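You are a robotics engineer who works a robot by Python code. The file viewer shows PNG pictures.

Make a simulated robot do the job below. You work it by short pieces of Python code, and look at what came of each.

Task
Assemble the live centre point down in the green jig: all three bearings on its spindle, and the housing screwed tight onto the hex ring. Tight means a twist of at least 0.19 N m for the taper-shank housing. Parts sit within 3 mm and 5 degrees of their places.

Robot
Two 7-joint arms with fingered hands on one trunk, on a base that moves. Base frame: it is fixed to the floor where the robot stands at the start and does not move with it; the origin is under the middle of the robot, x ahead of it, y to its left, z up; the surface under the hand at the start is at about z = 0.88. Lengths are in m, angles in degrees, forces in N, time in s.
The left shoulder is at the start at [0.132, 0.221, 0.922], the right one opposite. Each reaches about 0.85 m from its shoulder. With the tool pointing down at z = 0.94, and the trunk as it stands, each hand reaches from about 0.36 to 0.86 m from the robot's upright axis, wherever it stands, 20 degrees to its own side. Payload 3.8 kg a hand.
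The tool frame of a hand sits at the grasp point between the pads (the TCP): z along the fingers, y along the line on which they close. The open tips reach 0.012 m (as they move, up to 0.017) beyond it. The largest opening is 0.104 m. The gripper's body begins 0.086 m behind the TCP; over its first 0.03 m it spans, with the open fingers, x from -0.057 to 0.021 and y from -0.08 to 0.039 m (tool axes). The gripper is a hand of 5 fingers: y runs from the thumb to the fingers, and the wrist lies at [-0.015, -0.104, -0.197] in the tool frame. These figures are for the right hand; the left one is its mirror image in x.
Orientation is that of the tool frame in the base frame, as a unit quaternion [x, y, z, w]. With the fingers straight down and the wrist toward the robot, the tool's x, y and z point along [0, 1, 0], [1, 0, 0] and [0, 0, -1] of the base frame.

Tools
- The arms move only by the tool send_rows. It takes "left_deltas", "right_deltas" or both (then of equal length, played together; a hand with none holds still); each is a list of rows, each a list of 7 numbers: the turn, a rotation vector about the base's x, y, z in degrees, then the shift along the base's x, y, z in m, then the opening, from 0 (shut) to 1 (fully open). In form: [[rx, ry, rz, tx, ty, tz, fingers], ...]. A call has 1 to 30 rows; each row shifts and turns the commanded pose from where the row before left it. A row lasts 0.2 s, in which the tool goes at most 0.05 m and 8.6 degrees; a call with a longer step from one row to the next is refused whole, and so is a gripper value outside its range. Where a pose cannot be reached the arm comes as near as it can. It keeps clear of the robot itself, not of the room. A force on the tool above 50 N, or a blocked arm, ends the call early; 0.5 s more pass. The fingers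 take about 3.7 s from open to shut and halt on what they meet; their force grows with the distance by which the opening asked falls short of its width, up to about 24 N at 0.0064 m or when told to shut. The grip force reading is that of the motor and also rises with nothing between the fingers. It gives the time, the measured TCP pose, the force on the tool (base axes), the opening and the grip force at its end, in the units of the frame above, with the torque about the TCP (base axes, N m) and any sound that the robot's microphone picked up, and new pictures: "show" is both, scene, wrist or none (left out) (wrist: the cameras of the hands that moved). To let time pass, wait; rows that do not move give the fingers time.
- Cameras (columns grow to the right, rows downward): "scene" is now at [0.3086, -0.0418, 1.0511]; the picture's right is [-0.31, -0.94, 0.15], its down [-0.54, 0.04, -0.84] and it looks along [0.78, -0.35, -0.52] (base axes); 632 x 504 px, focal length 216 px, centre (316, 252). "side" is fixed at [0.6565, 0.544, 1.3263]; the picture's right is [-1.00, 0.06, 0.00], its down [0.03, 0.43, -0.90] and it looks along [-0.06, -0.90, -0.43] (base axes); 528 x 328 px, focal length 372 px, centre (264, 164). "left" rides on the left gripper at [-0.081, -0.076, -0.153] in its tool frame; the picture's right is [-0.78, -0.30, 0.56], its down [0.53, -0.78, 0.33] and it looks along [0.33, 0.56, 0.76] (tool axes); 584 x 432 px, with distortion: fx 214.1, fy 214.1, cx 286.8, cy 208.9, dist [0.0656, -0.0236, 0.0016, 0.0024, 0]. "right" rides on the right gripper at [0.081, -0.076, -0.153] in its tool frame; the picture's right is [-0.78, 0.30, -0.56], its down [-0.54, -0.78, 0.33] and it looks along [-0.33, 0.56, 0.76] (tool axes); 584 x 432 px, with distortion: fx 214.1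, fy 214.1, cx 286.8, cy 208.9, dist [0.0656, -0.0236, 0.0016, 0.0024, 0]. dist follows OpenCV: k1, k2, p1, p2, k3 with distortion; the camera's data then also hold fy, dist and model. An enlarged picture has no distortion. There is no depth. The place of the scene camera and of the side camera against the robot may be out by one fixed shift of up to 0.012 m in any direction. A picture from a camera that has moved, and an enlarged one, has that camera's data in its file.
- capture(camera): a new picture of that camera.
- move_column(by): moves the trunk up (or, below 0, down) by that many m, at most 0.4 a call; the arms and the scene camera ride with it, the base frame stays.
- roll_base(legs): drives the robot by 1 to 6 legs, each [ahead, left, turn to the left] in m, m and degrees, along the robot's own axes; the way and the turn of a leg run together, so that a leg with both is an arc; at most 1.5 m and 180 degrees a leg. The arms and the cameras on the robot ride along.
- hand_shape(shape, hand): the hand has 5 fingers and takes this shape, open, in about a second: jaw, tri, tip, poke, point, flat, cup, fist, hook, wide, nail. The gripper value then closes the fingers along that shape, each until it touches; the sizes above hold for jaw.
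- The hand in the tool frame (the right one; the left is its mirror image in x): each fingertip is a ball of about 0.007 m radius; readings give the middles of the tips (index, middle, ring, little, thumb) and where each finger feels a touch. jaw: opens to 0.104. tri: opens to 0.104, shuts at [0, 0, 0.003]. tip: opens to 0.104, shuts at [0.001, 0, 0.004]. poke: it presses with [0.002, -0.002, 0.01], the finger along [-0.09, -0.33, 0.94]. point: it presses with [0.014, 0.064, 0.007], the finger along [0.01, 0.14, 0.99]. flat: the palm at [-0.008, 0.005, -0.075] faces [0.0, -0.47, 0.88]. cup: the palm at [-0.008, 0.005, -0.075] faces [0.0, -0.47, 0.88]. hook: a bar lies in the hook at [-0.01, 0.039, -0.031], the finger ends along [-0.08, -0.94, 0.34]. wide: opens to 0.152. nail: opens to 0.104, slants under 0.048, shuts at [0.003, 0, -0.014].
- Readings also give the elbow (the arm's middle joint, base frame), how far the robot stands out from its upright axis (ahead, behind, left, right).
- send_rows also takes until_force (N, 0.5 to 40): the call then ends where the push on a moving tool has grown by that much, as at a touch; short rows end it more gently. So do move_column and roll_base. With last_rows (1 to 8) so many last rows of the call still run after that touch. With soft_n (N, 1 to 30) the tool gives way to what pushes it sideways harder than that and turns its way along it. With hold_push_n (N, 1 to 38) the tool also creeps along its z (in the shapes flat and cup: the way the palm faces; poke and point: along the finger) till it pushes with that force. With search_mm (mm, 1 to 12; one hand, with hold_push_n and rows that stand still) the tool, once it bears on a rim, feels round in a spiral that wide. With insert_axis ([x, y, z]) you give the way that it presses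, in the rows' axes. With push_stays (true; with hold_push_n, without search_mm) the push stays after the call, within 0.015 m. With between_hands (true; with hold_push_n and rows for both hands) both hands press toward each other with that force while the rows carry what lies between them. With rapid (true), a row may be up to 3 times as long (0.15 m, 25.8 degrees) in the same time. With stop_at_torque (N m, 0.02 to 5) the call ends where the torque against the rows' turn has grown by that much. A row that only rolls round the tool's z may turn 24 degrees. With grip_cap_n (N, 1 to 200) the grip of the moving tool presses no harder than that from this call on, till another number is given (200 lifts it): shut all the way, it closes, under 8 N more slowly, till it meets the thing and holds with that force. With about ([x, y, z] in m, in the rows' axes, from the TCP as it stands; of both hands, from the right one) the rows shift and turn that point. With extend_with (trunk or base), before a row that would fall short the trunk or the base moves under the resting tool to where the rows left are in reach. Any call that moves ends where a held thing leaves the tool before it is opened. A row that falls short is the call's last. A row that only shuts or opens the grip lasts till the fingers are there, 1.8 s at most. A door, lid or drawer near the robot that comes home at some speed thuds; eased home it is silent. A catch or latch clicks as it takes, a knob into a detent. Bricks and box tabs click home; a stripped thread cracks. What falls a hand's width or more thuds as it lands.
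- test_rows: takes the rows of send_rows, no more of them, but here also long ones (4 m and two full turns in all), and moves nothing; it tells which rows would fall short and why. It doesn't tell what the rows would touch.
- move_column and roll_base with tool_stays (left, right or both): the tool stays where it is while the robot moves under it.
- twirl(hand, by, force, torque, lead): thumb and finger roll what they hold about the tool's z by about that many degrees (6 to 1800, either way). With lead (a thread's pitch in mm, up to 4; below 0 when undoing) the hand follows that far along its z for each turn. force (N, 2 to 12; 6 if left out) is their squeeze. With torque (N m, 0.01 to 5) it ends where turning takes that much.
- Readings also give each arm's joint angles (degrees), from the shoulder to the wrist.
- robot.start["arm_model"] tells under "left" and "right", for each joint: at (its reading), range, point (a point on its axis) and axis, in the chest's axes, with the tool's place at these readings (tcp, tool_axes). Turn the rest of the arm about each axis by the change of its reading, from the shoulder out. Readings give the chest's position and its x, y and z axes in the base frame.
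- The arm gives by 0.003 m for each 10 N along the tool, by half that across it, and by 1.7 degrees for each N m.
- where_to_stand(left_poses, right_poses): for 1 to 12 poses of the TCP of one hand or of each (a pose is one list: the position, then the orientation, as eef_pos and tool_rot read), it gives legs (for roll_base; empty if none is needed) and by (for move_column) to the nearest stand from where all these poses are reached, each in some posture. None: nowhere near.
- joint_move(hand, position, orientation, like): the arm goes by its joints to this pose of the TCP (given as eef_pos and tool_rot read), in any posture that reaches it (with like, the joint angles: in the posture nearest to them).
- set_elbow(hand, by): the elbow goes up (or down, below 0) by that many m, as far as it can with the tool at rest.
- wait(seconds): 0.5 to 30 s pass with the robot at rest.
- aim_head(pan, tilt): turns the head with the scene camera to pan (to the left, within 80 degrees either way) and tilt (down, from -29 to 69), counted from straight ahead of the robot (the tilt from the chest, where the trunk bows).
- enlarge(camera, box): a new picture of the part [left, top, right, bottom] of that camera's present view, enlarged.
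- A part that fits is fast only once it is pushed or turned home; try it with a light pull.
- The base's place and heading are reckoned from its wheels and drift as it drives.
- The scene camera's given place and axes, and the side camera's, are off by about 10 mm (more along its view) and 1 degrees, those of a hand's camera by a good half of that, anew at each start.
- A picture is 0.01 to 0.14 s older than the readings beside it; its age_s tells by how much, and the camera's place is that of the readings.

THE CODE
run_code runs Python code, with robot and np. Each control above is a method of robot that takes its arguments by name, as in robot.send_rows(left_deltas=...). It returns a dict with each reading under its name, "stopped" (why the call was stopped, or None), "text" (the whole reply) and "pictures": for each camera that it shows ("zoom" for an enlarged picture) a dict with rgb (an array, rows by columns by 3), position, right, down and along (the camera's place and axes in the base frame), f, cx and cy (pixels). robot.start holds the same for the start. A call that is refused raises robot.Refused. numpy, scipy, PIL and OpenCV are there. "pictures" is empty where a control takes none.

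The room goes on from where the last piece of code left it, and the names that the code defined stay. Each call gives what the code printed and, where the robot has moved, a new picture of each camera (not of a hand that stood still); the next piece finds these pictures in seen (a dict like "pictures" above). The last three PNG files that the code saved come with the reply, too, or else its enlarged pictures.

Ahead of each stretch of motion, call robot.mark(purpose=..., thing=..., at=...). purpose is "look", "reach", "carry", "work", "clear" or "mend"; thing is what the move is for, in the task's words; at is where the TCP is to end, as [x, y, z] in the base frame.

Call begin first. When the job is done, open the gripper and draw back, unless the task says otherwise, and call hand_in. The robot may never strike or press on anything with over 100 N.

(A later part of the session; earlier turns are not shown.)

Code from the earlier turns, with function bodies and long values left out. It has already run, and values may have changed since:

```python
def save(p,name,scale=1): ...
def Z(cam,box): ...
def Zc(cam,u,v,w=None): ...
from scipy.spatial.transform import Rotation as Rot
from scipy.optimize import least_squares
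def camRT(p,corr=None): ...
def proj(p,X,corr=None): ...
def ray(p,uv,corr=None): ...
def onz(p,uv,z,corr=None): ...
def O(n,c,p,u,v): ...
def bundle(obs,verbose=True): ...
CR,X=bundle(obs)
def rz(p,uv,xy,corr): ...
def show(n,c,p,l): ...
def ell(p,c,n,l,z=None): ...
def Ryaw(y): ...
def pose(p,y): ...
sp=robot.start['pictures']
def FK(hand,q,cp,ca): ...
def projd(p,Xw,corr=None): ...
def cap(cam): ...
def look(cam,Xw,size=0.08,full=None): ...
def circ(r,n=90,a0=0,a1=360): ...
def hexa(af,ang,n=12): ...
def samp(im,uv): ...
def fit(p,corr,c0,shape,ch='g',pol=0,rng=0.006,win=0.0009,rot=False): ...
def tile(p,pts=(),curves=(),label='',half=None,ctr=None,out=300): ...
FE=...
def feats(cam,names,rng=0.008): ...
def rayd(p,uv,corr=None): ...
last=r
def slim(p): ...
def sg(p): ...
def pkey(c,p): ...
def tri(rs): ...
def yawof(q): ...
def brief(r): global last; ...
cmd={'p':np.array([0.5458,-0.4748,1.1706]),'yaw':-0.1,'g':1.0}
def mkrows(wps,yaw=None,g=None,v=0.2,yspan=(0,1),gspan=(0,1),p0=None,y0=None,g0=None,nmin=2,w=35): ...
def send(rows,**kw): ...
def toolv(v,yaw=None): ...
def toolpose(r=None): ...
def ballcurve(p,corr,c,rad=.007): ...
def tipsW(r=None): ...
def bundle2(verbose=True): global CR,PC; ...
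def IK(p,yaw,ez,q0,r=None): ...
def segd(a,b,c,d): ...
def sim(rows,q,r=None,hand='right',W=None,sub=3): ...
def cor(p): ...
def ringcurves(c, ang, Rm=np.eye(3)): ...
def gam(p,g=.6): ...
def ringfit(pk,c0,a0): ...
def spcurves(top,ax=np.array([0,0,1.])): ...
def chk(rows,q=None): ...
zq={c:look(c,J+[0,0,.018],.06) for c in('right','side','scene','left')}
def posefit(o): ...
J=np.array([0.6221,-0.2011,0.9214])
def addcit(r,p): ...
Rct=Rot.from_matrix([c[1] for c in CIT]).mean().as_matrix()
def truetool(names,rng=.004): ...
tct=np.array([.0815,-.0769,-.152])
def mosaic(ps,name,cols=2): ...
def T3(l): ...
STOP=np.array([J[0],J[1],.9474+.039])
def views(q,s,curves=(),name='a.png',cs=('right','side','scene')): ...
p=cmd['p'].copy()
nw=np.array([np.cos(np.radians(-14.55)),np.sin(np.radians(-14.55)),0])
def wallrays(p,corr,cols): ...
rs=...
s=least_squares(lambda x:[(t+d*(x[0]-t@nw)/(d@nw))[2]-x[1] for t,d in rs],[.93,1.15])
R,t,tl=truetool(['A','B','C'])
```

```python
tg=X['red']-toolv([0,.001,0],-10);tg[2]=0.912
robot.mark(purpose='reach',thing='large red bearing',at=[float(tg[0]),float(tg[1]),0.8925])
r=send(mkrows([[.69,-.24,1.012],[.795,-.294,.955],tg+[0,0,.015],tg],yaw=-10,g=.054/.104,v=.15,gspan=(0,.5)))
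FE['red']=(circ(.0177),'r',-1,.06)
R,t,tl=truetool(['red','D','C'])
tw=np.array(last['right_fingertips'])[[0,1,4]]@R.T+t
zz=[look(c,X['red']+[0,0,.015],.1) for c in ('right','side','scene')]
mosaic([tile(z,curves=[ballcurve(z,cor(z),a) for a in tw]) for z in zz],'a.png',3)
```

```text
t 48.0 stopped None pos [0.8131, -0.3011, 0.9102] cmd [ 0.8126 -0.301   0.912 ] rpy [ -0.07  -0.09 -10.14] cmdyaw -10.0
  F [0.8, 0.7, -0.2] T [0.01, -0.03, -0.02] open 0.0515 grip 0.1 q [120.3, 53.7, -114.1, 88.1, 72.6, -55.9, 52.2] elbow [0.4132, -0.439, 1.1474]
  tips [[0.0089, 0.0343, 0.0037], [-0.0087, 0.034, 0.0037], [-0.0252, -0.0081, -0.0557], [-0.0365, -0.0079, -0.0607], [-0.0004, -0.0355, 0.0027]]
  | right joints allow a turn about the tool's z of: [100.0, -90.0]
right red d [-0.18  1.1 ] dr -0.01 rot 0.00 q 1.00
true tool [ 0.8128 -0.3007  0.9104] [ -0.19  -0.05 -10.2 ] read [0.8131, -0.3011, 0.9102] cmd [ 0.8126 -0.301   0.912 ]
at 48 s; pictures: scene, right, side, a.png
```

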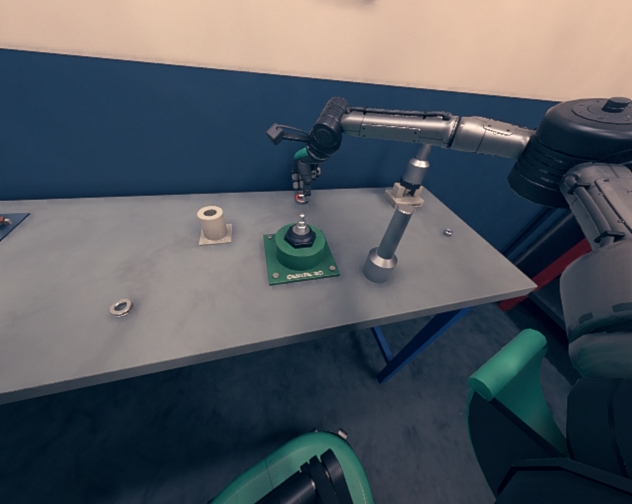

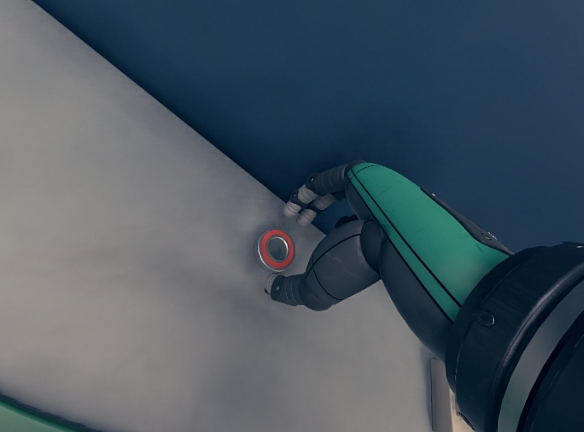

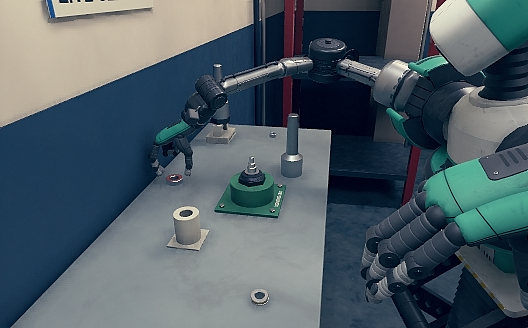

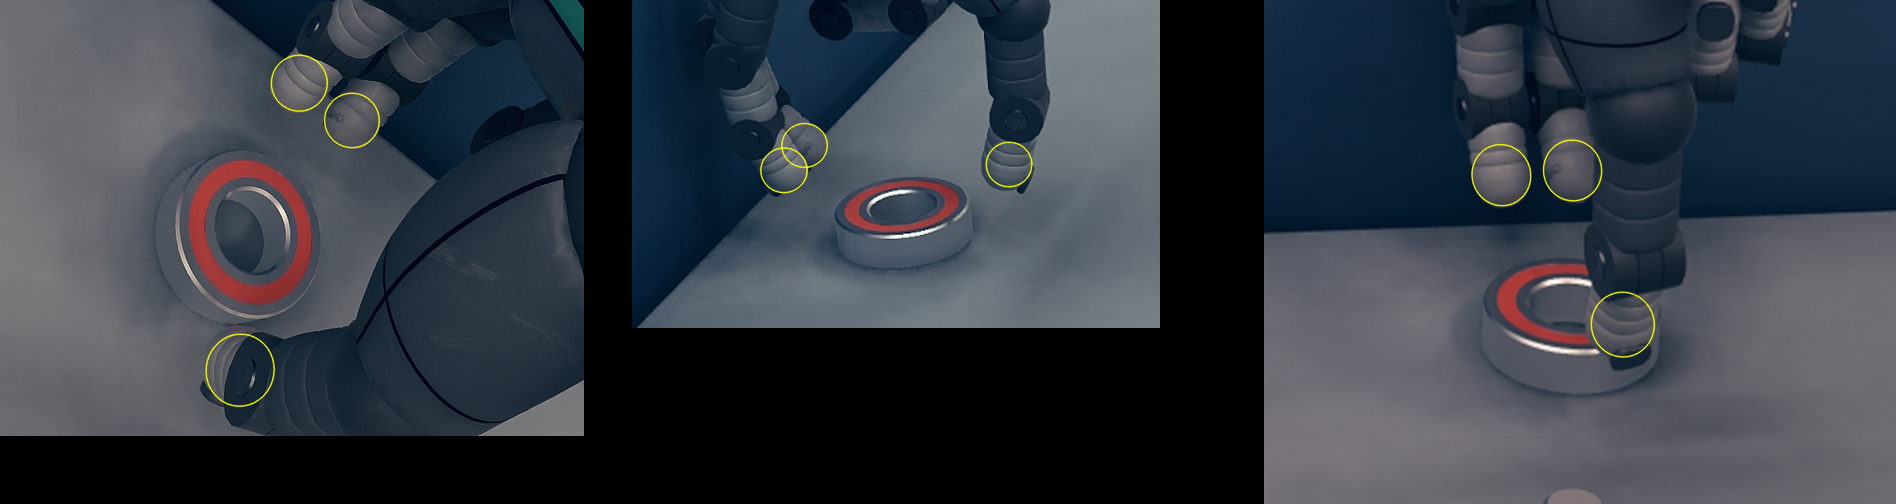

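```python
cmd['p']=t.copy();g=cmd['g']
r=send([[0,0,0,0,0,-d,g] for d in [.003,.004,.004,.003,.002,.001,.001,.001,.001,.001]],until_force=2.5)
r=send([[0,0,0,0,0,0,0]]*3,grip_cap_n=9)
zz=views(X['red'],.07)
```

```text
t 50.8 stopped stopped in row 10 (right hand): the force on the tool changed by as much as was asked; the commanded pose now lies on the row's line, as far along as the tool got pos [0.8135, -0.3011, 0.8922] cmd [ 0.8135 -0.3011  0.8922] rpy [ -0.15  -0.18 -10.14] cmdyaw -10.14
  F [0.5, -0.1, 1.3] T [0.02, -0.03, -0.04] open 0.0531 grip 0.1 q [118.2, 53.7, -114.3, 88.2, 70.7, -54.2, 53.5] elbow [0.4146, -0.4412, 1.1403]
  tips [[0.0089, 0.0343, 0.0037], [-0.0088, 0.0344, 0.0041], [-0.0252, -0.0081, -0.0557], [-0.0365, -0.0079, -0.0607], [-0.0004, -0.0355, 0.0027]]
  | right_touch: [-, [-0.0122, 0.0338, 0.0117], -, -, [0.0037, -0.0396, 0.0124]]
  | right joints allow a turn about the tool's z of: [100.0, -90.0]
  | stopped in row 10 (right hand): the force on the tool changed by as much as was asked; the commanded pose now lies on the row's line, as far along as the tool got
t 52.8 stopped None pos [0.8136, -0.301, 0.8924] cmd [ 0.8135 -0.3011  0.8922] rpy [ -0.06  -0.25 -10.14] cmdyaw -10.14
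  F [1.0, 0.5, 1.8] T [-0.01, -0.02, 0.0] open 0.0339 grip 9.6 q [118.2, 53.7, -114.3, 88.2, 70.7, -54.1, 53.5] elbow [0.4146, -0.4412, 1.1403]
  tips [[0.0078, 0.0229, 0.0043], [-0.0076, 0.0232, 0.004], [-0.0249, -0.0069, -0.0631], [-0.0355, -0.0067, -0.0677], [0.0002, -0.028, 0.0027]]
  | right_mean force: [-0.06, -0.01, 1.47]
  | right_touch: [[0.0078, 0.0196, 0.0046], [-0.0069, 0.0185, 0.0039], -, -, [0.0011, -0.0233, 0.0034]]
  | right joints allow a turn about the tool's z of: [100.0, -90.0]
at 53 s; pictures: scene, right, side, a.png
```

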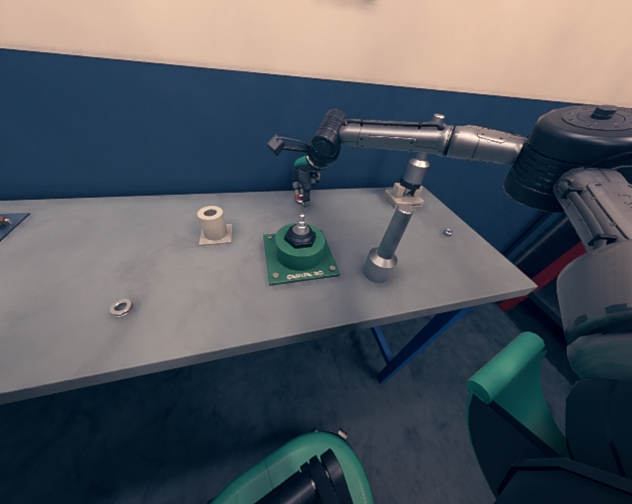

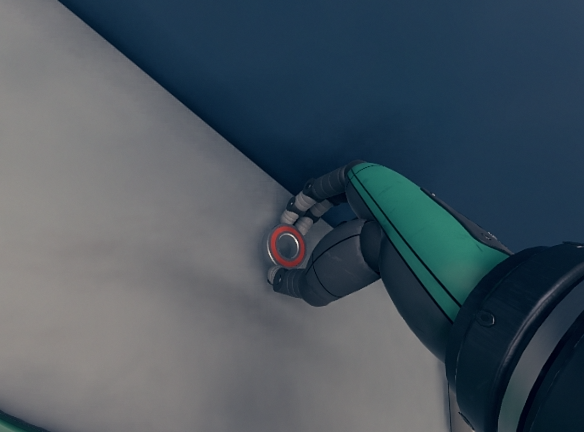

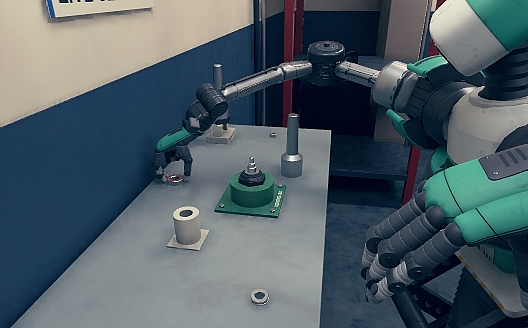

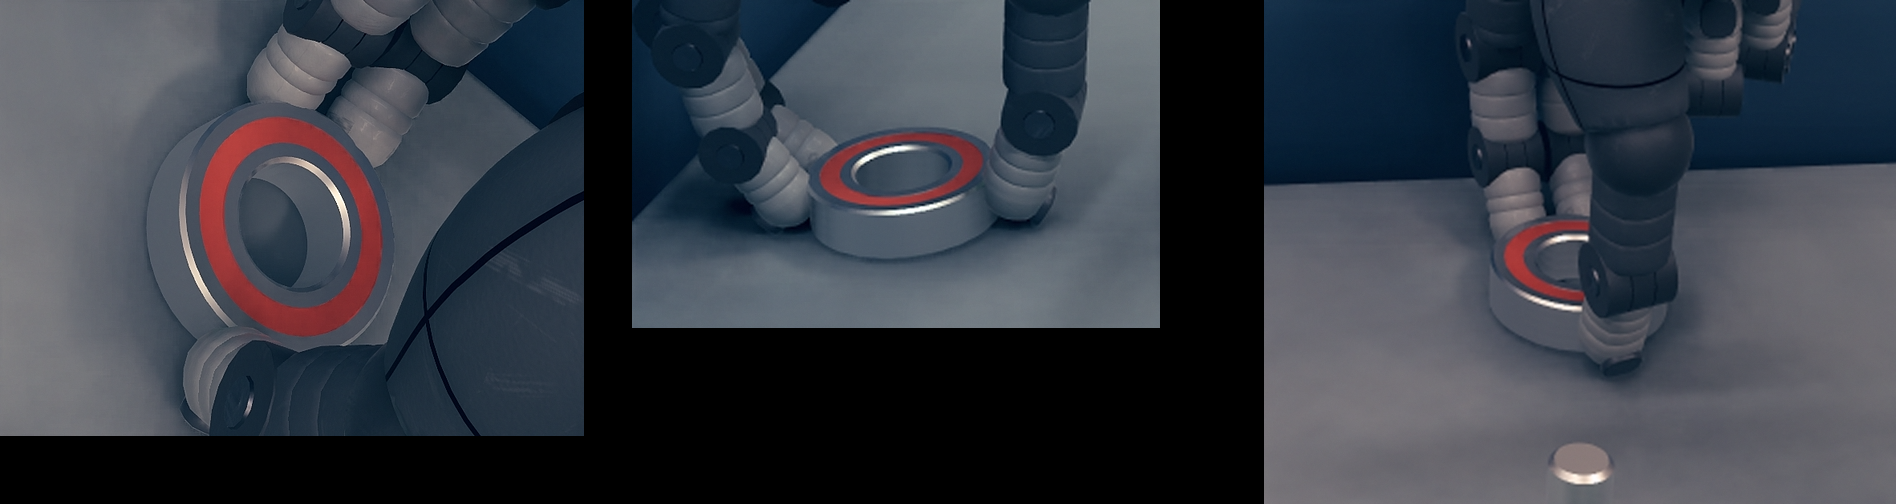

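```python
STOP=np.array([0.6222,-0.2011,0.9864])
tg=STOP-toolv([0,-.002,0],15);tg[2]=1.006
robot.mark(purpose='carry',thing='large red bearing',at=[float(tg[0]),float(tg[1]),0.964])
p=cmd['p'].copy()
r=send([[0,0,0,0,0,d,0] for d in (.002,.004,.008)]+mkrows([p+[-.002,.001,.04],[.74,-.262,1.0],[.66,-.22,1.014],tg],yaw=15,v=.13,p0=p+[0,0,.014],yspan=(.2,1)))
def circle3d(name,c0,cs=('right','side','scene'),rng=.005,size=None):
    sh,ch,pol,sz=FE[name];rad=np.linalg.norm(sh[0][0]);c=np.array(c0,float);ang=np.zeros(2);zs={k:look(k,c,size or sz) for k in cs}
    for it in range(3):
        Rm=Rot.from_rotvec([ang[0],ang[1],0]).as_matrix();fs={k:fit(z,cor(z),c,(sh[0]@Rm.T,sh[1]@Rm.T),ch,pol,rng if it==0 else .0009) for k,z in zs.items()}
        def res(x):
            Rm=Rot.from_rotvec([x[3],x[4],0]).as_matrix();Q=circ(x[5],720)[0]@Rm.T+x[:3];o=[]
            for k,z in zs.items():
                U=proj(z,Q,cor(z));E=fs[k]['E'];i=np.linalg.norm(E[:,None]-U[None],axis=2).argmin(1);T=U[(i+1)%720]-U[i-1];T/=np.linalg.norm(T,axis=1)[:,None];D=E-U[i];o.append(D[:,0]*T[:,1]-D[:,1]*T[:,0])
            return np.concatenate(o)
        s=least_squares(res,np.r_[c,ang,rad],x_scale=[1e-3]*3+[.02]*2+[1e-3],loss='soft_l1' if it==0 else 'cauchy',f_scale=.7);c=s.x[:3];ang=s.x[3:5]
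    print(name,'centre',c.round(4),'tilt rx,ry',np.degrees(ang).round(1),'r',s.x[5].round(4),'inl',np.mean(np.abs(s.fun)<1).round(2))
    Rm=Rot.from_rotvec([ang[0],ang[1],0]).as_matrix()
    mosaic([tile(z,curves=[proj(z,circ(s.x[5])[0]@Rm.T+c,cor(z)),proj(z,circ(.0042)[0]+STOP,cor(z))]) for z in zs.values()],'a.png',3)
    return c,Rm
R,t,tl=truetool(['A','B'])
c,Rm=circle3d('red',t+R@[0,-.002,.001])
```

```text
t 56.5 stopped None pos [0.622, -0.2014, 1.0062] cmd [ 0.6241 -0.2006  1.006 ] rpy [-0.04 -0.32 14.95] cmdyaw 15.0
  F [0.7, -0.4, 0.7] T [0.0, 0.0, 0.02] open 0.0345 grip 9.1 q [134.5, 74.2, -104.5, 129.9, 82.9, -69.5, 43.7] elbow [0.3198, -0.4978, 1.1504]
  tips [[0.0078, 0.0229, 0.0043], [-0.0076, 0.0232, 0.004], [-0.0248, -0.0046, -0.0655], [-0.0376, -0.0047, -0.0707], [0.0002, -0.028, 0.0027]]
  | right_touch: [[0.0073, 0.0181, 0.0046], [-0.007, 0.0177, 0.0041], -, -, [0.0008, -0.0222, 0.0027]]
  | right joints allow a turn about the tool's z of: [150.0, -200.0]
right A d [0.73 0.26] dr -0.09 rot 0.00 q 1.00
right B d [0.79 0.4 ] dr -0.07 rot 0.00 q 0.96
true tool [ 0.6231 -0.2011  1.0056] [ 0.03 -0.36 14.93] read [0.622, -0.2014, 1.0062] cmd [ 0.6241 -0.2006  1.006 ]
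red centre [ 0.622  -0.2016  1.0052] tilt rx,ry [0. 1.] r 0.0178 inl 0.78
at 57 s; pictures: scene, right, side, a.png
```

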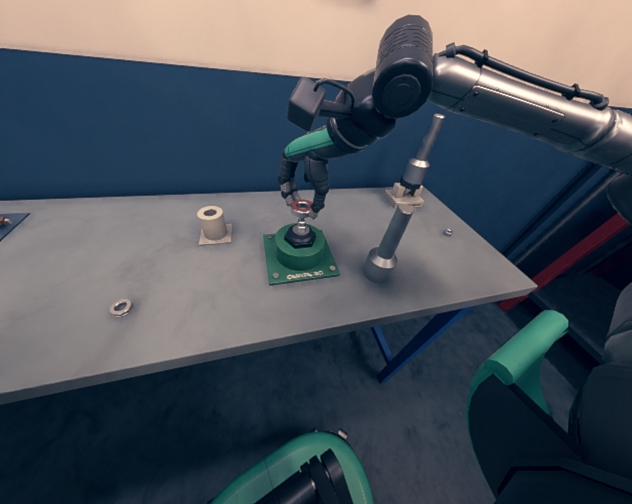

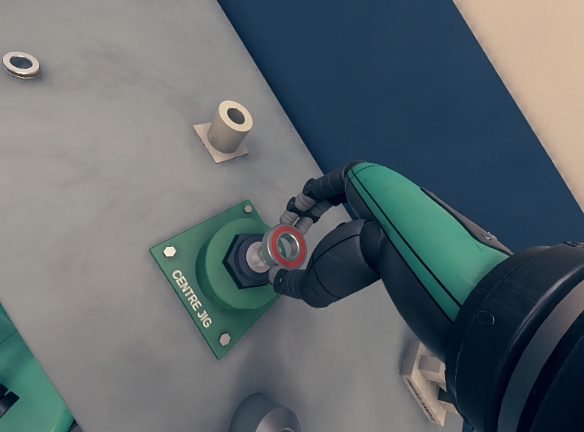

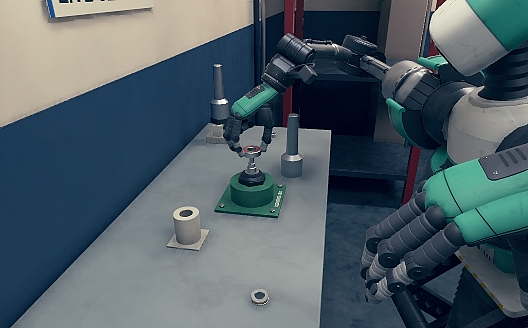

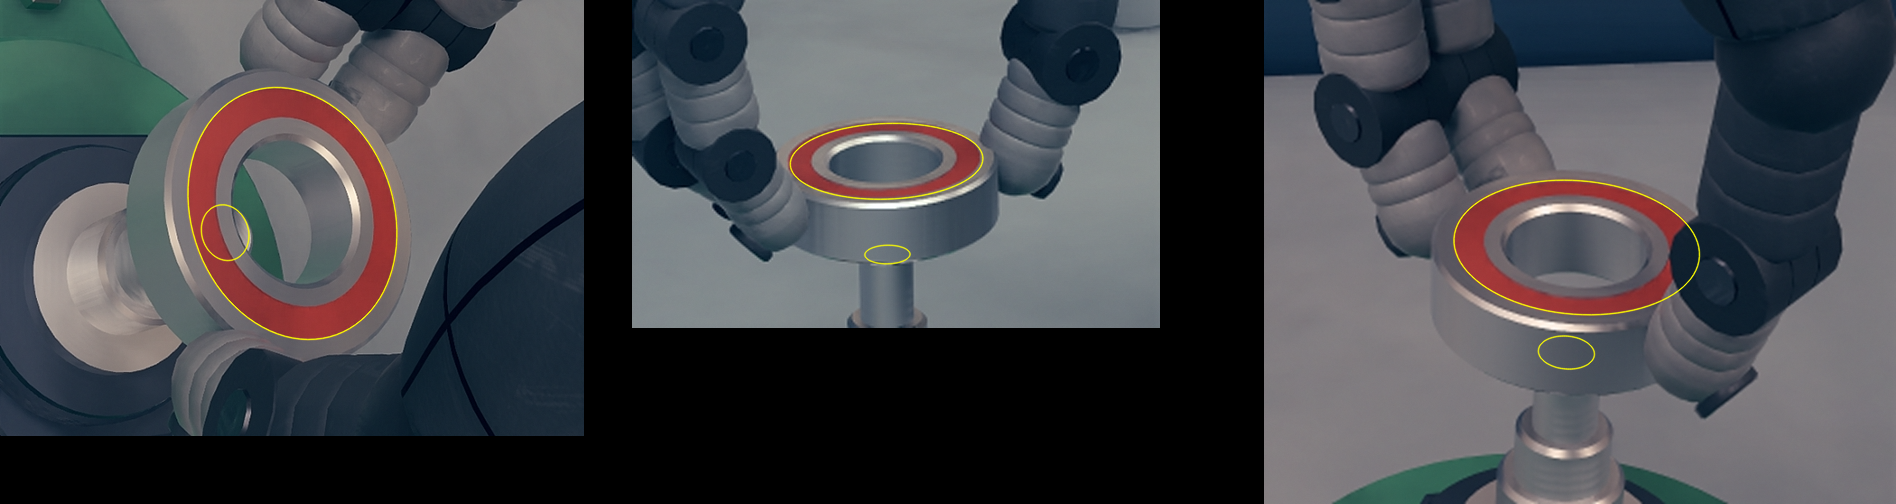

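```python
p=cmd['p'].copy();d=np.array([.0004,.0005,0])
r=send(mkrows([p+d+[0,0,-.012],p+d+[0,0,-.0445]],v=.025),until_force=4)
R,t,tl=truetool(['A','B'])
c,Rm=circle3d('red',t+R@[0,-.0012,.0004],rng=.003)
```

```text
t 59.1 stopped stopped in row 10 (right hand): the force on the tool changed by as much as was asked; the commanded pose now lies on the row's line, as far along as the tool got pos [0.6243, -0.2006, 0.9736] cmd [ 0.6243 -0.2006  0.9736] rpy [-0.02 -0.16 14.95] cmdyaw 14.95
  F [-0.4, -0.5, -0.2] T [0.02, -0.01, 0.04] open 0.035 grip 9.0 q [130.3, 75.0, -106.0, 131.5, 77.8, -66.5, 45.4] elbow [0.3192, -0.4951, 1.1414]
  tips [[0.0078, 0.0229, 0.0043], [-0.0076, 0.0232, 0.004], [-0.0248, -0.0046, -0.0655], [-0.0376, -0.0047, -0.0707], [-0.0008, -0.0281, 0.0034]]
  | right_touch: [[0.007, 0.0181, 0.0037], [-0.0075, 0.0173, 0.0041], -, -, [-0.0002, -0.0227, 0.0028]]
  | right joints allow a turn about the tool's z of: [150.0, -200.0]
  | stopped in row 10 (right hand): the force on the tool changed by as much as was asked; the commanded pose now lies on the row's line, as far along as the tool got
right A d [-0.37 -0.15] dr -0.08 rot 0.00 q 1.00
right B d [-0.37  0.22] dr -0.07 rot 0.00 q 0.85
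true tool [ 0.6244 -0.2001  0.9738] [ 0.08 -0.19 14.94] read [0.6243, -0.2006, 0.9736] cmd [ 0.6243 -0.2006  0.9736]
red centre [ 0.6229 -0.2007  0.9738] tilt rx,ry [-0.9  0.7] r 0.0177 inl 0.81
at 59 s; pictures: scene, right, side, a.png
```

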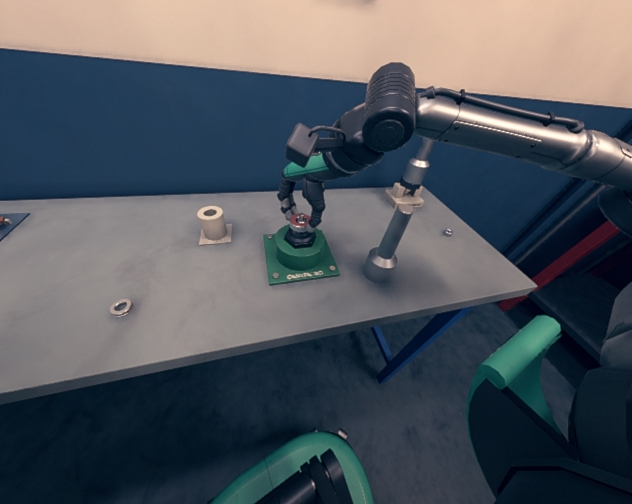

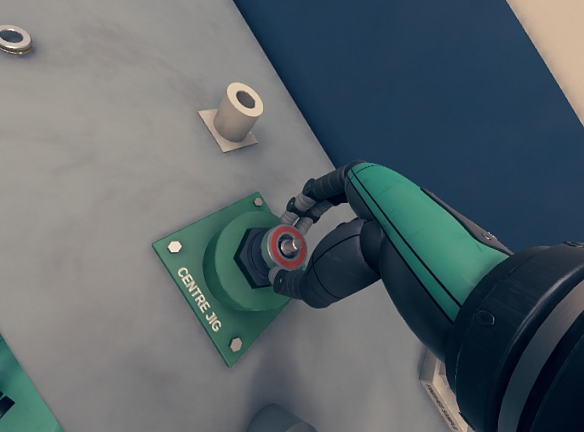

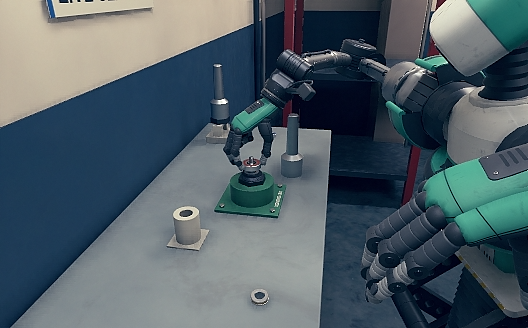

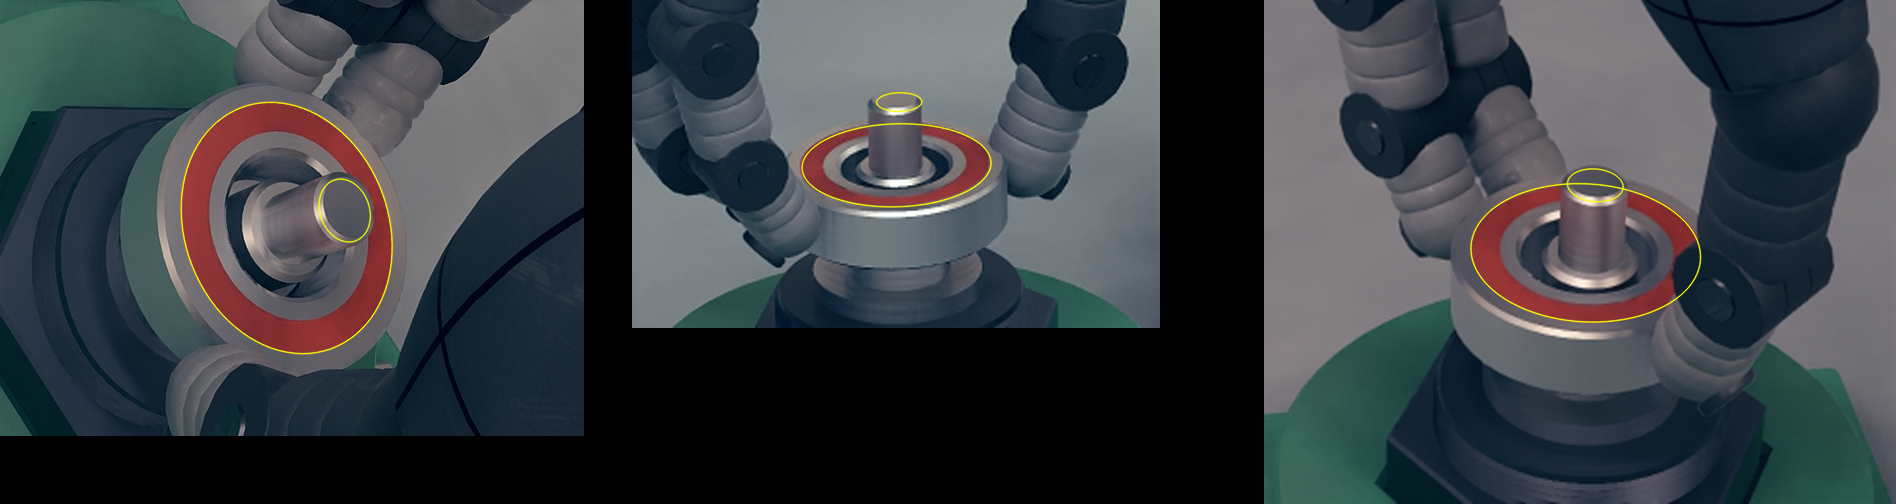

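```python
r=send([[0,0,0,-.0007,-.0004,-.0005,0]]+[[0,0,0,0,0,-d,0] for d in (.001,.0015,.002,.002,.002,.0015,.001,.001,.001)],until_force=7)
R,t,tl=truetool(['A','B'])
c,Rm=circle3d('red',t+R@[0,-.0012,.0],rng=.003)
```

```text
t 61.4 stopped None pos [0.6236, -0.2009, 0.9626] cmd [ 0.6236 -0.201   0.9601] rpy [ 1.000e-02 -5.700e-01  1.495e+01] cmdyaw 14.95
  F [-0.5, -0.7, 6.4] T [0.01, -0.02, 0.0] open 0.0353 grip 9.0 q [128.8, 75.7, -106.6, 132.4, 75.6, -65.3, 46.1] elbow [0.3173, -0.496, 1.1357]
  tips [[0.0084, 0.0221, 0.0045], [-0.0076, 0.0232, 0.004], [-0.0248, -0.0046, -0.0655], [-0.0376, -0.0047, -0.0707], [-0.0008, -0.0281, 0.0034]]
  | right_touch: [[0.0066, 0.0181, 0.0041], [-0.0068, 0.0176, 0.0043], -, -, [-0.0008, -0.0228, 0.0028]]
  | right joints allow a turn about the tool's z of: [130.0, -200.0]
right A d [ 1.5  -0.01] dr -0.05 rot 0.00 q 1.00
right B d [ 1.32 -0.28] dr -0.04 rot 0.00 q 0.83
true tool [ 0.6232 -0.2004  0.9629] [-1.000e-02 -5.400e-01  1.494e+01] read [0.6236, -0.2009, 0.9626] cmd [ 0.6236 -0.201   0.9601]
red centre [ 0.6217 -0.2013  0.9636] tilt rx,ry [0.2 0. ] r 0.0178 inl 0.83
at 61 s; pictures: scene, right, side, a.png
```

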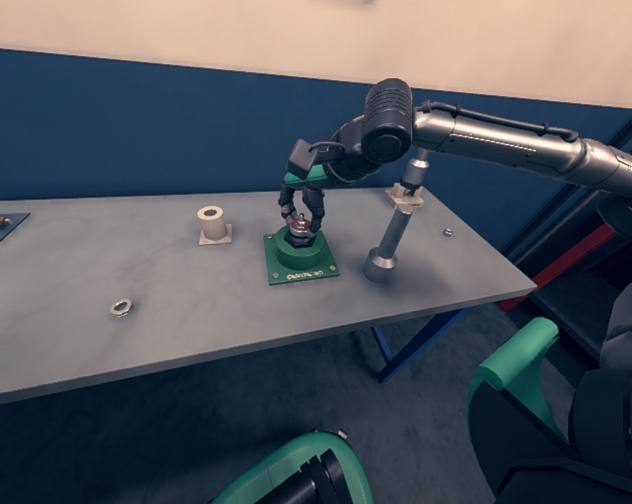

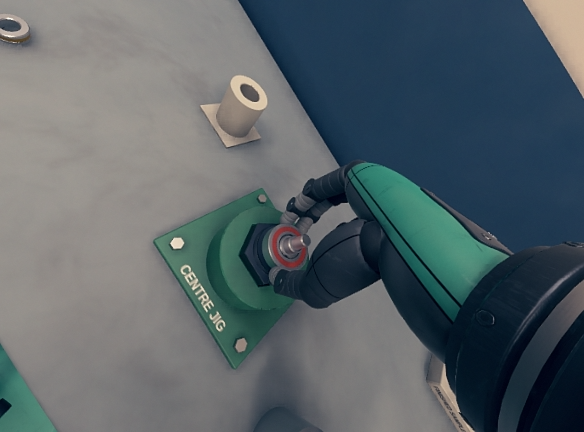

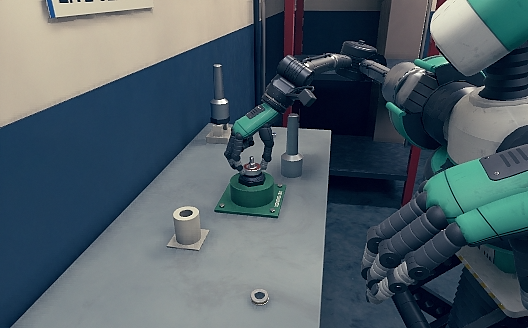

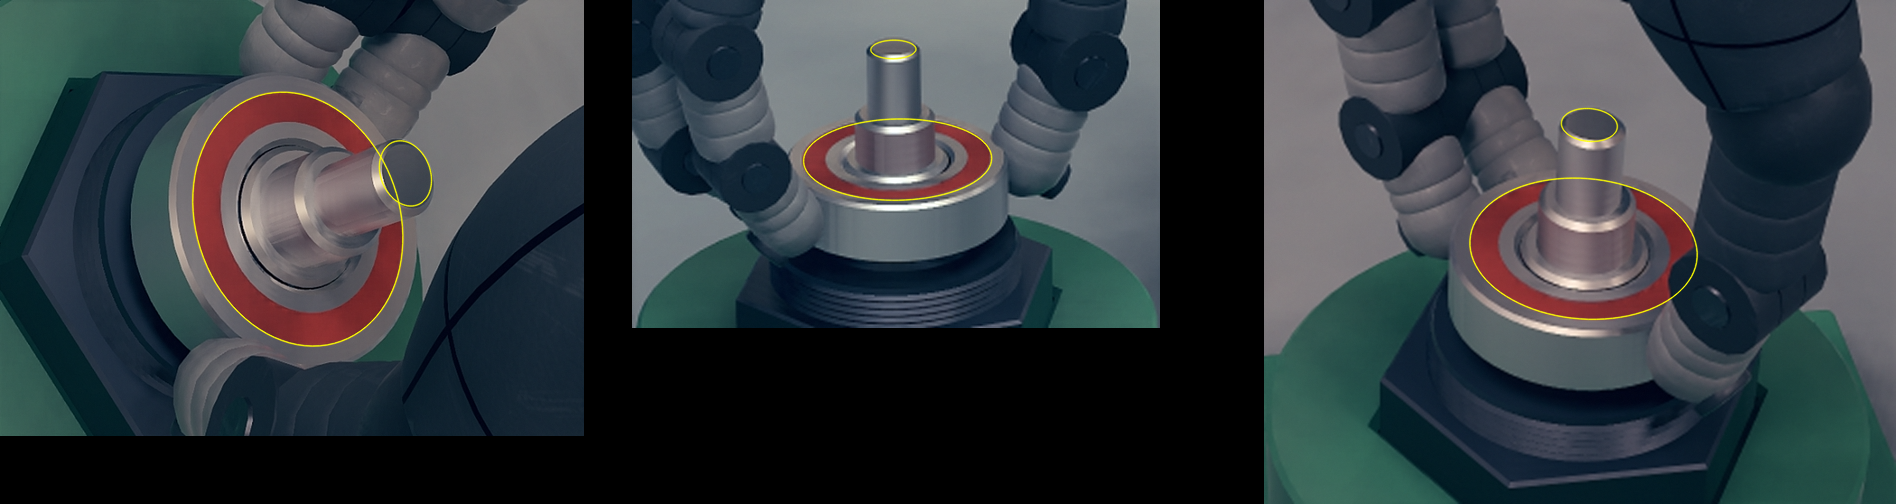

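```python
robot.mark(purpose='clear',thing='large red bearing',at=[0.623,-0.17,1.02])
cmd['p']=np.array([0.6236,-0.2006,0.9603]);g=.052/.104
p=cmd['p'].copy()
r=send([[0,0,0,0,0,.002,0],[0,0,0,0,0,0,g]]+mkrows([p+[0,0,.042],[.6236,-.15,1.02]],p0=p+[0,0,.002],g0=g,v=.12))
robot.mark(purpose='reach',thing='thrust bearing',at=[0.6248,0.1052,0.885])
r=robot.hand_shape(shape='nail',hand='right');cmd['g']=1.0;brief(r)
rows=mkrows([[.6248,.03,.985],[.6248,.1,.94],[.6248,.1052,.91]],yaw=20,g=.039/.104,v=.15)
print(len(rows),robot.test_rows(right_deltas=rows+[[0,0,0,0,0,-.035,.4]])['text']);chk(rows+[[0,0,0,0,0,-.035,.4]])
```

```text
t 64.2 stopped None pos [0.6231, -0.1493, 1.0201] cmd [ 0.6236 -0.15    1.02  ] rpy [-0.02 -0.16 14.86] cmdyaw 14.95
  F [0.1, -0.3, -0.6] T [-0.01, 0.03, 0.02] open 0.052 grip 0.1 q [134.9, 64.1, -102.2, 128.6, 83.6, -71.1, 52.6] elbow [0.3558, -0.4693, 1.1742]
  tips [[0.0087, 0.0334, 0.0045], [-0.0088, 0.0337, 0.0038], [-0.025, -0.0071, -0.0544], [-0.0366, -0.0077, -0.0619], [0.0, -0.0336, 0.0034]]
  | right joints allow a turn about the tool's z of: [150.0, -200.0]
t 65.1 stopped None pos [0.6229, -0.1494, 1.0201] cmd [ 0.6236 -0.15    1.02  ] rpy [ 0.14 -0.18 14.86] cmdyaw 14.95
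  F [0.8, 0.0, -0.3] T [0.02, 0.0, 0.02] open 0.0973 grip 0.2 q [134.9, 64.2, -102.2, 128.7, 83.6, -71.1, 52.6] elbow [0.3577, -0.4733, 1.1772]
  tips [[-0.0004, 0.0571, 0.0031], [-0.0095, -0.0027, -0.0447], [-0.025, -0.0071, -0.0544], [-0.0366, -0.0077, -0.0619], [0.0003, -0.0592, 0.0025]]
13 every row is in reach
right fingertips at the last pose, as now bent (base frame): [[0.678, 0.125, 0.872], [0.623, 0.095, 0.922], [0.626, 0.079, 0.93], [0.629, 0.067, 0.937], [0.569, 0.085, 0.873]]
[ 0.622 -0.144  1.021] [ 135.   63. -102.  129.   83.  -71.   53.] [ 0.36  -0.468  1.179] fore 0.174 elb 0.19
[ 0.622 -0.127  1.02 ] [ 135.   60. -102.  128.   83.  -71.   56.] [ 0.371 -0.459  1.186] fore 0.176 elb 0.187
[ 0.622 -0.101  1.018] [ 134.   55. -102.  127.   82.  -71.   60.] [ 0.39  -0.443  1.196] fore 0.179 elb 0.184
[ 0.623 -0.071  1.013] [ 133.   49. -102.  126.   81.  -70.   64.] [ 0.409 -0.423  1.205] fore 0.181 elb 0.182
[ 0.623 -0.042  1.007] [ 132.   44. -101.  124.   80.  -70.   68.] [ 0.427 -0.401  1.212] fore 0.183 elb 0.183
[ 0.623 -0.014  1.   ] [ 131.   38. -101.  122.   79.  -69.   71.] [ 0.443 -0.378  1.216] fore 0.187 elb 0.183
[0.623 0.013 0.992] [ 130.   33. -102.  119.   78.  -69.   74.] [ 0.457 -0.354  1.219] fore 0.193 elb 0.183
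[0.623 0.04  0.983] [ 129.   27. -102.  116.   76.  -69.   76.] [ 0.469 -0.329  1.219] fore 0.201 elb 0.183
[0.623 0.069 0.969] [ 128.   21. -102.  113.   75.  -68.   79.] [ 0.481 -0.301  1.216] fore 0.212 elb 0.182
[0.623 0.094 0.952] [ 126.   16. -103.  110.   73.  -67.   81.] [ 0.491 -0.276  1.21 ] fore 0.221 elb 0.179
[0.623 0.103 0.932] [ 124.   14. -104.  109.   70.  -66.   83.] [ 0.496 -0.266  1.202] fore 0.22 elb 0.175
[0.623 0.106 0.916] [ 123.   14. -106.  109.   68.  -65.   84.] [ 0.499 -0.262  1.195] fore 0.216 elb 0.169
[0.623 0.106 0.911] [ 122.   13. -106.  109.   67.  -65.   84.] [ 0.5   -0.261  1.193] fore 0.214 elb 0.167
[0.623 0.106 0.876] [ 119.   12. -109.  108.   62.  -63.   87.] [ 0.506 -0.255  1.177] fore 0.205 elb 0.155
at 65 s; pictures: scene, right, side
```

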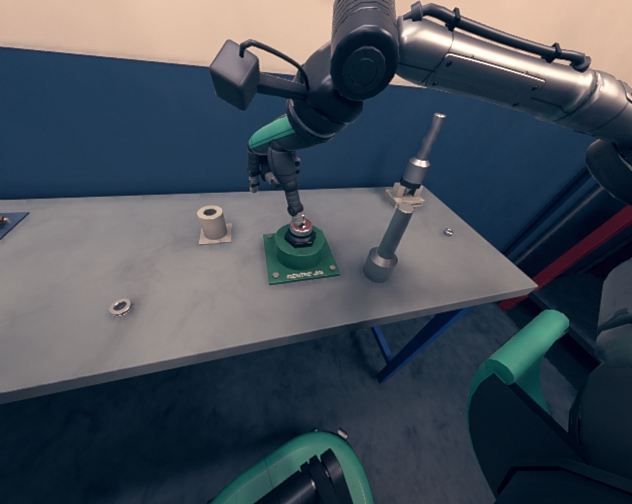

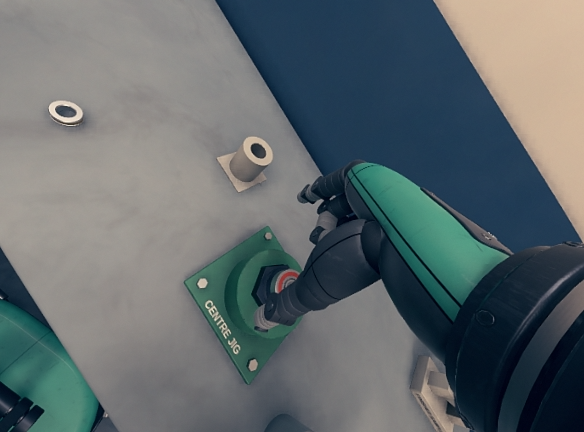

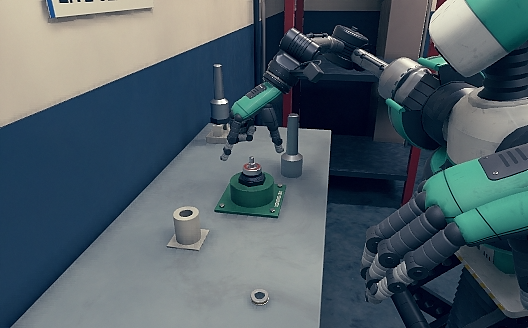

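```python
r=send(mkrows([[.6248,.03,.985],[.6248,.1,.94],[.6248,.1052,.906]],yaw=20,g=.039/.104,v=.14,gspan=(0,.6)))
R,t,tl=truetool(['thr'])
tw=np.array(last['right_fingertips'])[[0,4]]@R.T+t
zz=[look(c,X['thr']+[0,0,.015],.08) for c in ('right','side','scene','left')]
mosaic([tile(z,curves=[ballcurve(z,cor(z),a) for a in tw]) for z in zz if z],'a.png',2)
```

```text
t 70.5 stopped None pos [0.6228, 0.1058, 0.9057] cmd [0.6248 0.1052 0.906 ] rpy [ 0.   0.  20.2] cmdyaw 20.0
  F [-0.2, 0.4, 0.1] T [0.02, 0.02, -0.02] open 0.0406 grip 0.0 q [121.1, 13.6, -105.8, 108.5, 66.7, -65.2, 83.7] elbow [0.5009, -0.2644, 1.1849]
  tips [[0.0018, 0.0274, -0.014], [-0.0094, -0.0045, -0.0473], [-0.025, -0.0071, -0.0544], [-0.0368, -0.008, -0.0612], [0.001, -0.0275, -0.015]]
  | right joints allow a turn about the tool's z of: [120.0, -170.0]
right thr d [-3.58  2.9 ] dr 0.07 rot 0.00 q 0.43
true tool [0.626  0.1039 0.9082] [-0.05 -0.08 20.26] read [0.6228, 0.1058, 0.9057] cmd [0.6248 0.1052 0.906 ]
at 70 s; pictures: scene, right, side, a.png
```

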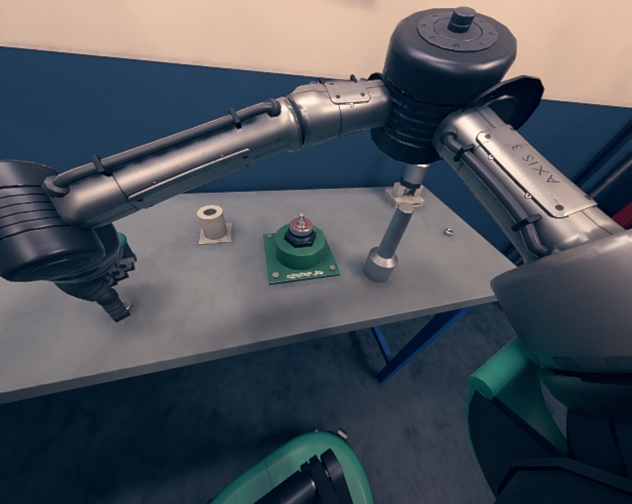

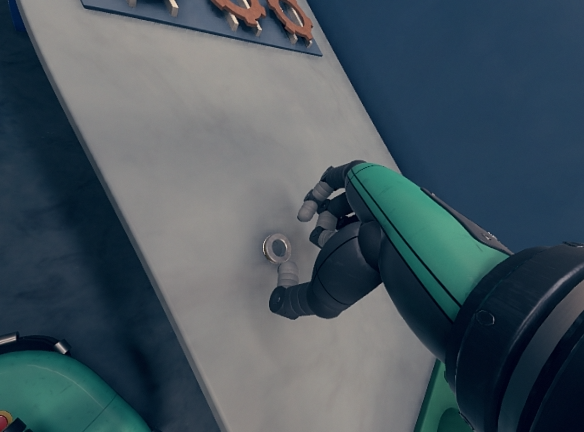

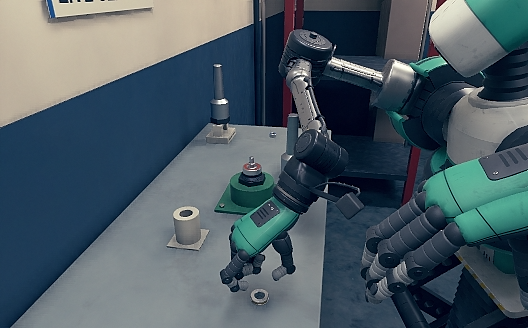

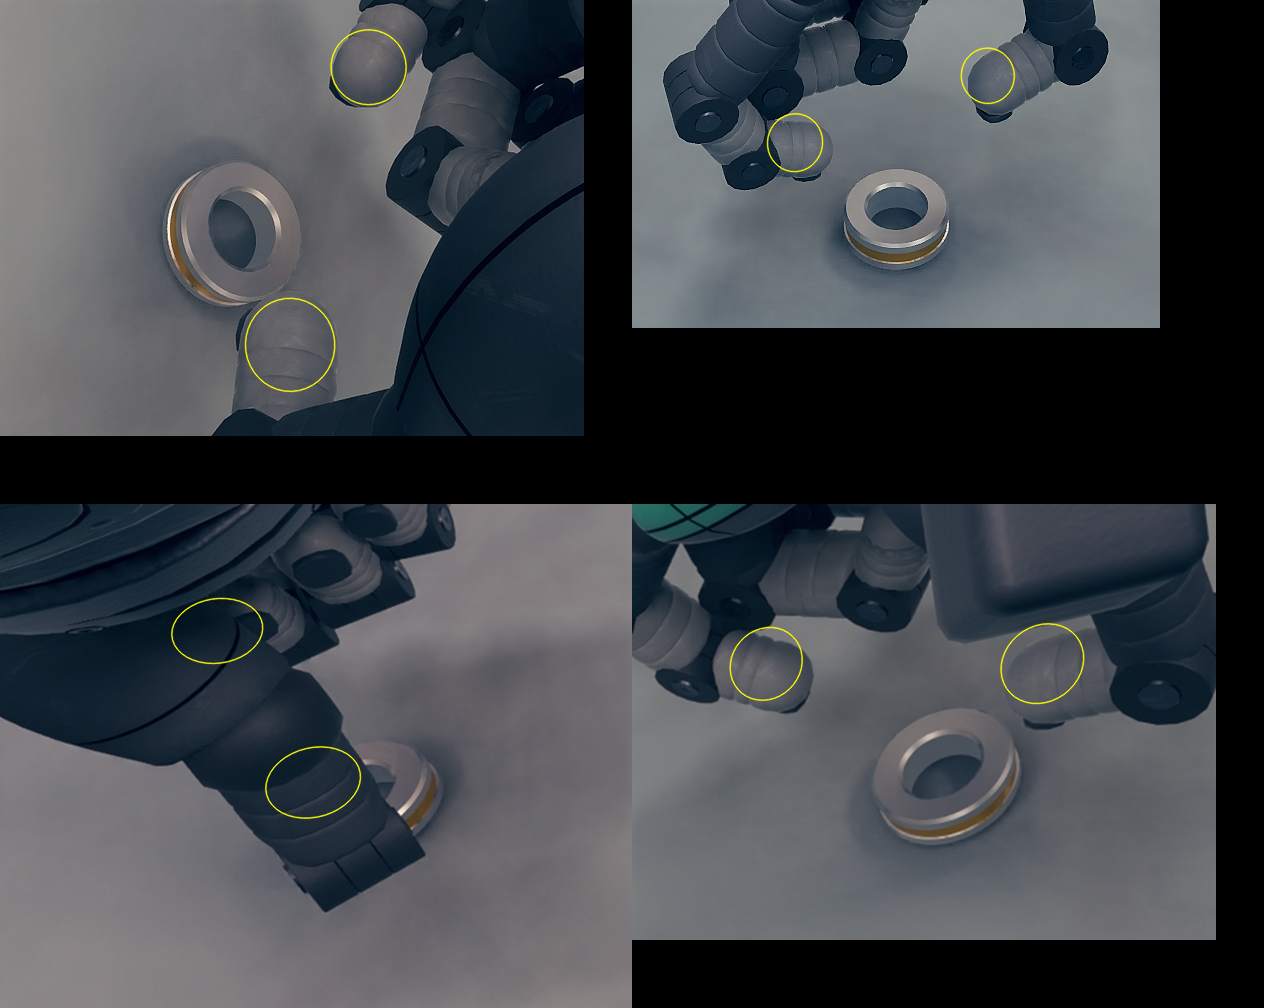

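```python
zr_,zs_,_,zl_=zz
def truetool_m(o):
    e=posefit(o);Rc,tc=camRT(o[0][2],e);R=Rc@Rct.T;t=tc-R@tct;print('true tool',t.round(4),'read',last['right_eef_pos']);return R,t
R,t=truetool_m([('thr','right',zr_,np.array([242,229.]))])
posefit([('thr','left',zl_,np.array([311,260.]))])
ti=T3([(zr_,(368,67)),(zs_,(171,150))]);th=T3([(zr_,(290,339)),(zs_,(364,86))])
print(ti,th,R.T@(ti-t),R.T@(th-t));mid=(ti+th)/2;d=X['thr']-mid;print(d)
cmd['p']=t.copy();g=cmd['g']
if np.abs(d[:2]).max()<.005:
    r=send([[0,0,0,d[0]/2,d[1]/2,-.004,g]]*2+[[0,0,0,0,0,-a,g] for a in [.005,.005,.004,.003,.002,.002,.001,.001,.001,.001,.001,.001,.001,.001]],until_force=2.5)
zz=views(X['thr'],.06,cs=('right','side','left'))
```

```text
true tool [0.6238 0.1048 0.9067] read [0.6228, 0.1058, 0.9057]
[0.6490902  0.1159573  0.92042126] [0.59805494 0.09693813 0.92138605] [ 0.00176093  0.02758648 -0.01374899] [ 0.00158438 -0.02687691 -0.01473128]
[ 0.0012257  -0.00129226 -0.03205608]
t 74.0 stopped stopped in row 15 (right hand): the force on the tool changed by as much as was asked; the commanded pose now lies on the row's line, as far along as the tool got pos [0.6257, 0.1045, 0.8721] cmd [0.6257 0.1045 0.8721] rpy [ 0.07 -0.09 20.2 ] cmdyaw 20.2
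  F [0.4, -0.5, 2.5] T [0.02, -0.04, -0.04] open 0.0396 grip 0.1 q [118.1, 12.7, -109.1, 108.0, 61.9, -63.0, 86.6] elbow [0.5078, -0.257, 1.1726]
  tips [[0.0022, 0.0268, -0.014], [-0.0094, -0.0045, -0.0473], [-0.025, -0.0071, -0.0544], [-0.0368, -0.008, -0.0612], [0.001, -0.0275, -0.015]]
  | right_touch: [[0.0052, 0.0231, -0.0076], -, -, -, -]
  | right joints allow a turn about the tool's z of: [120.0, -170.0]
  | stopped in row 15 (right hand): the force on the tool changed by as much as was asked; the commanded pose now lies on the row's line, as far along as the tool got
at 74 s; pictures: scene, right, side, a.png
```

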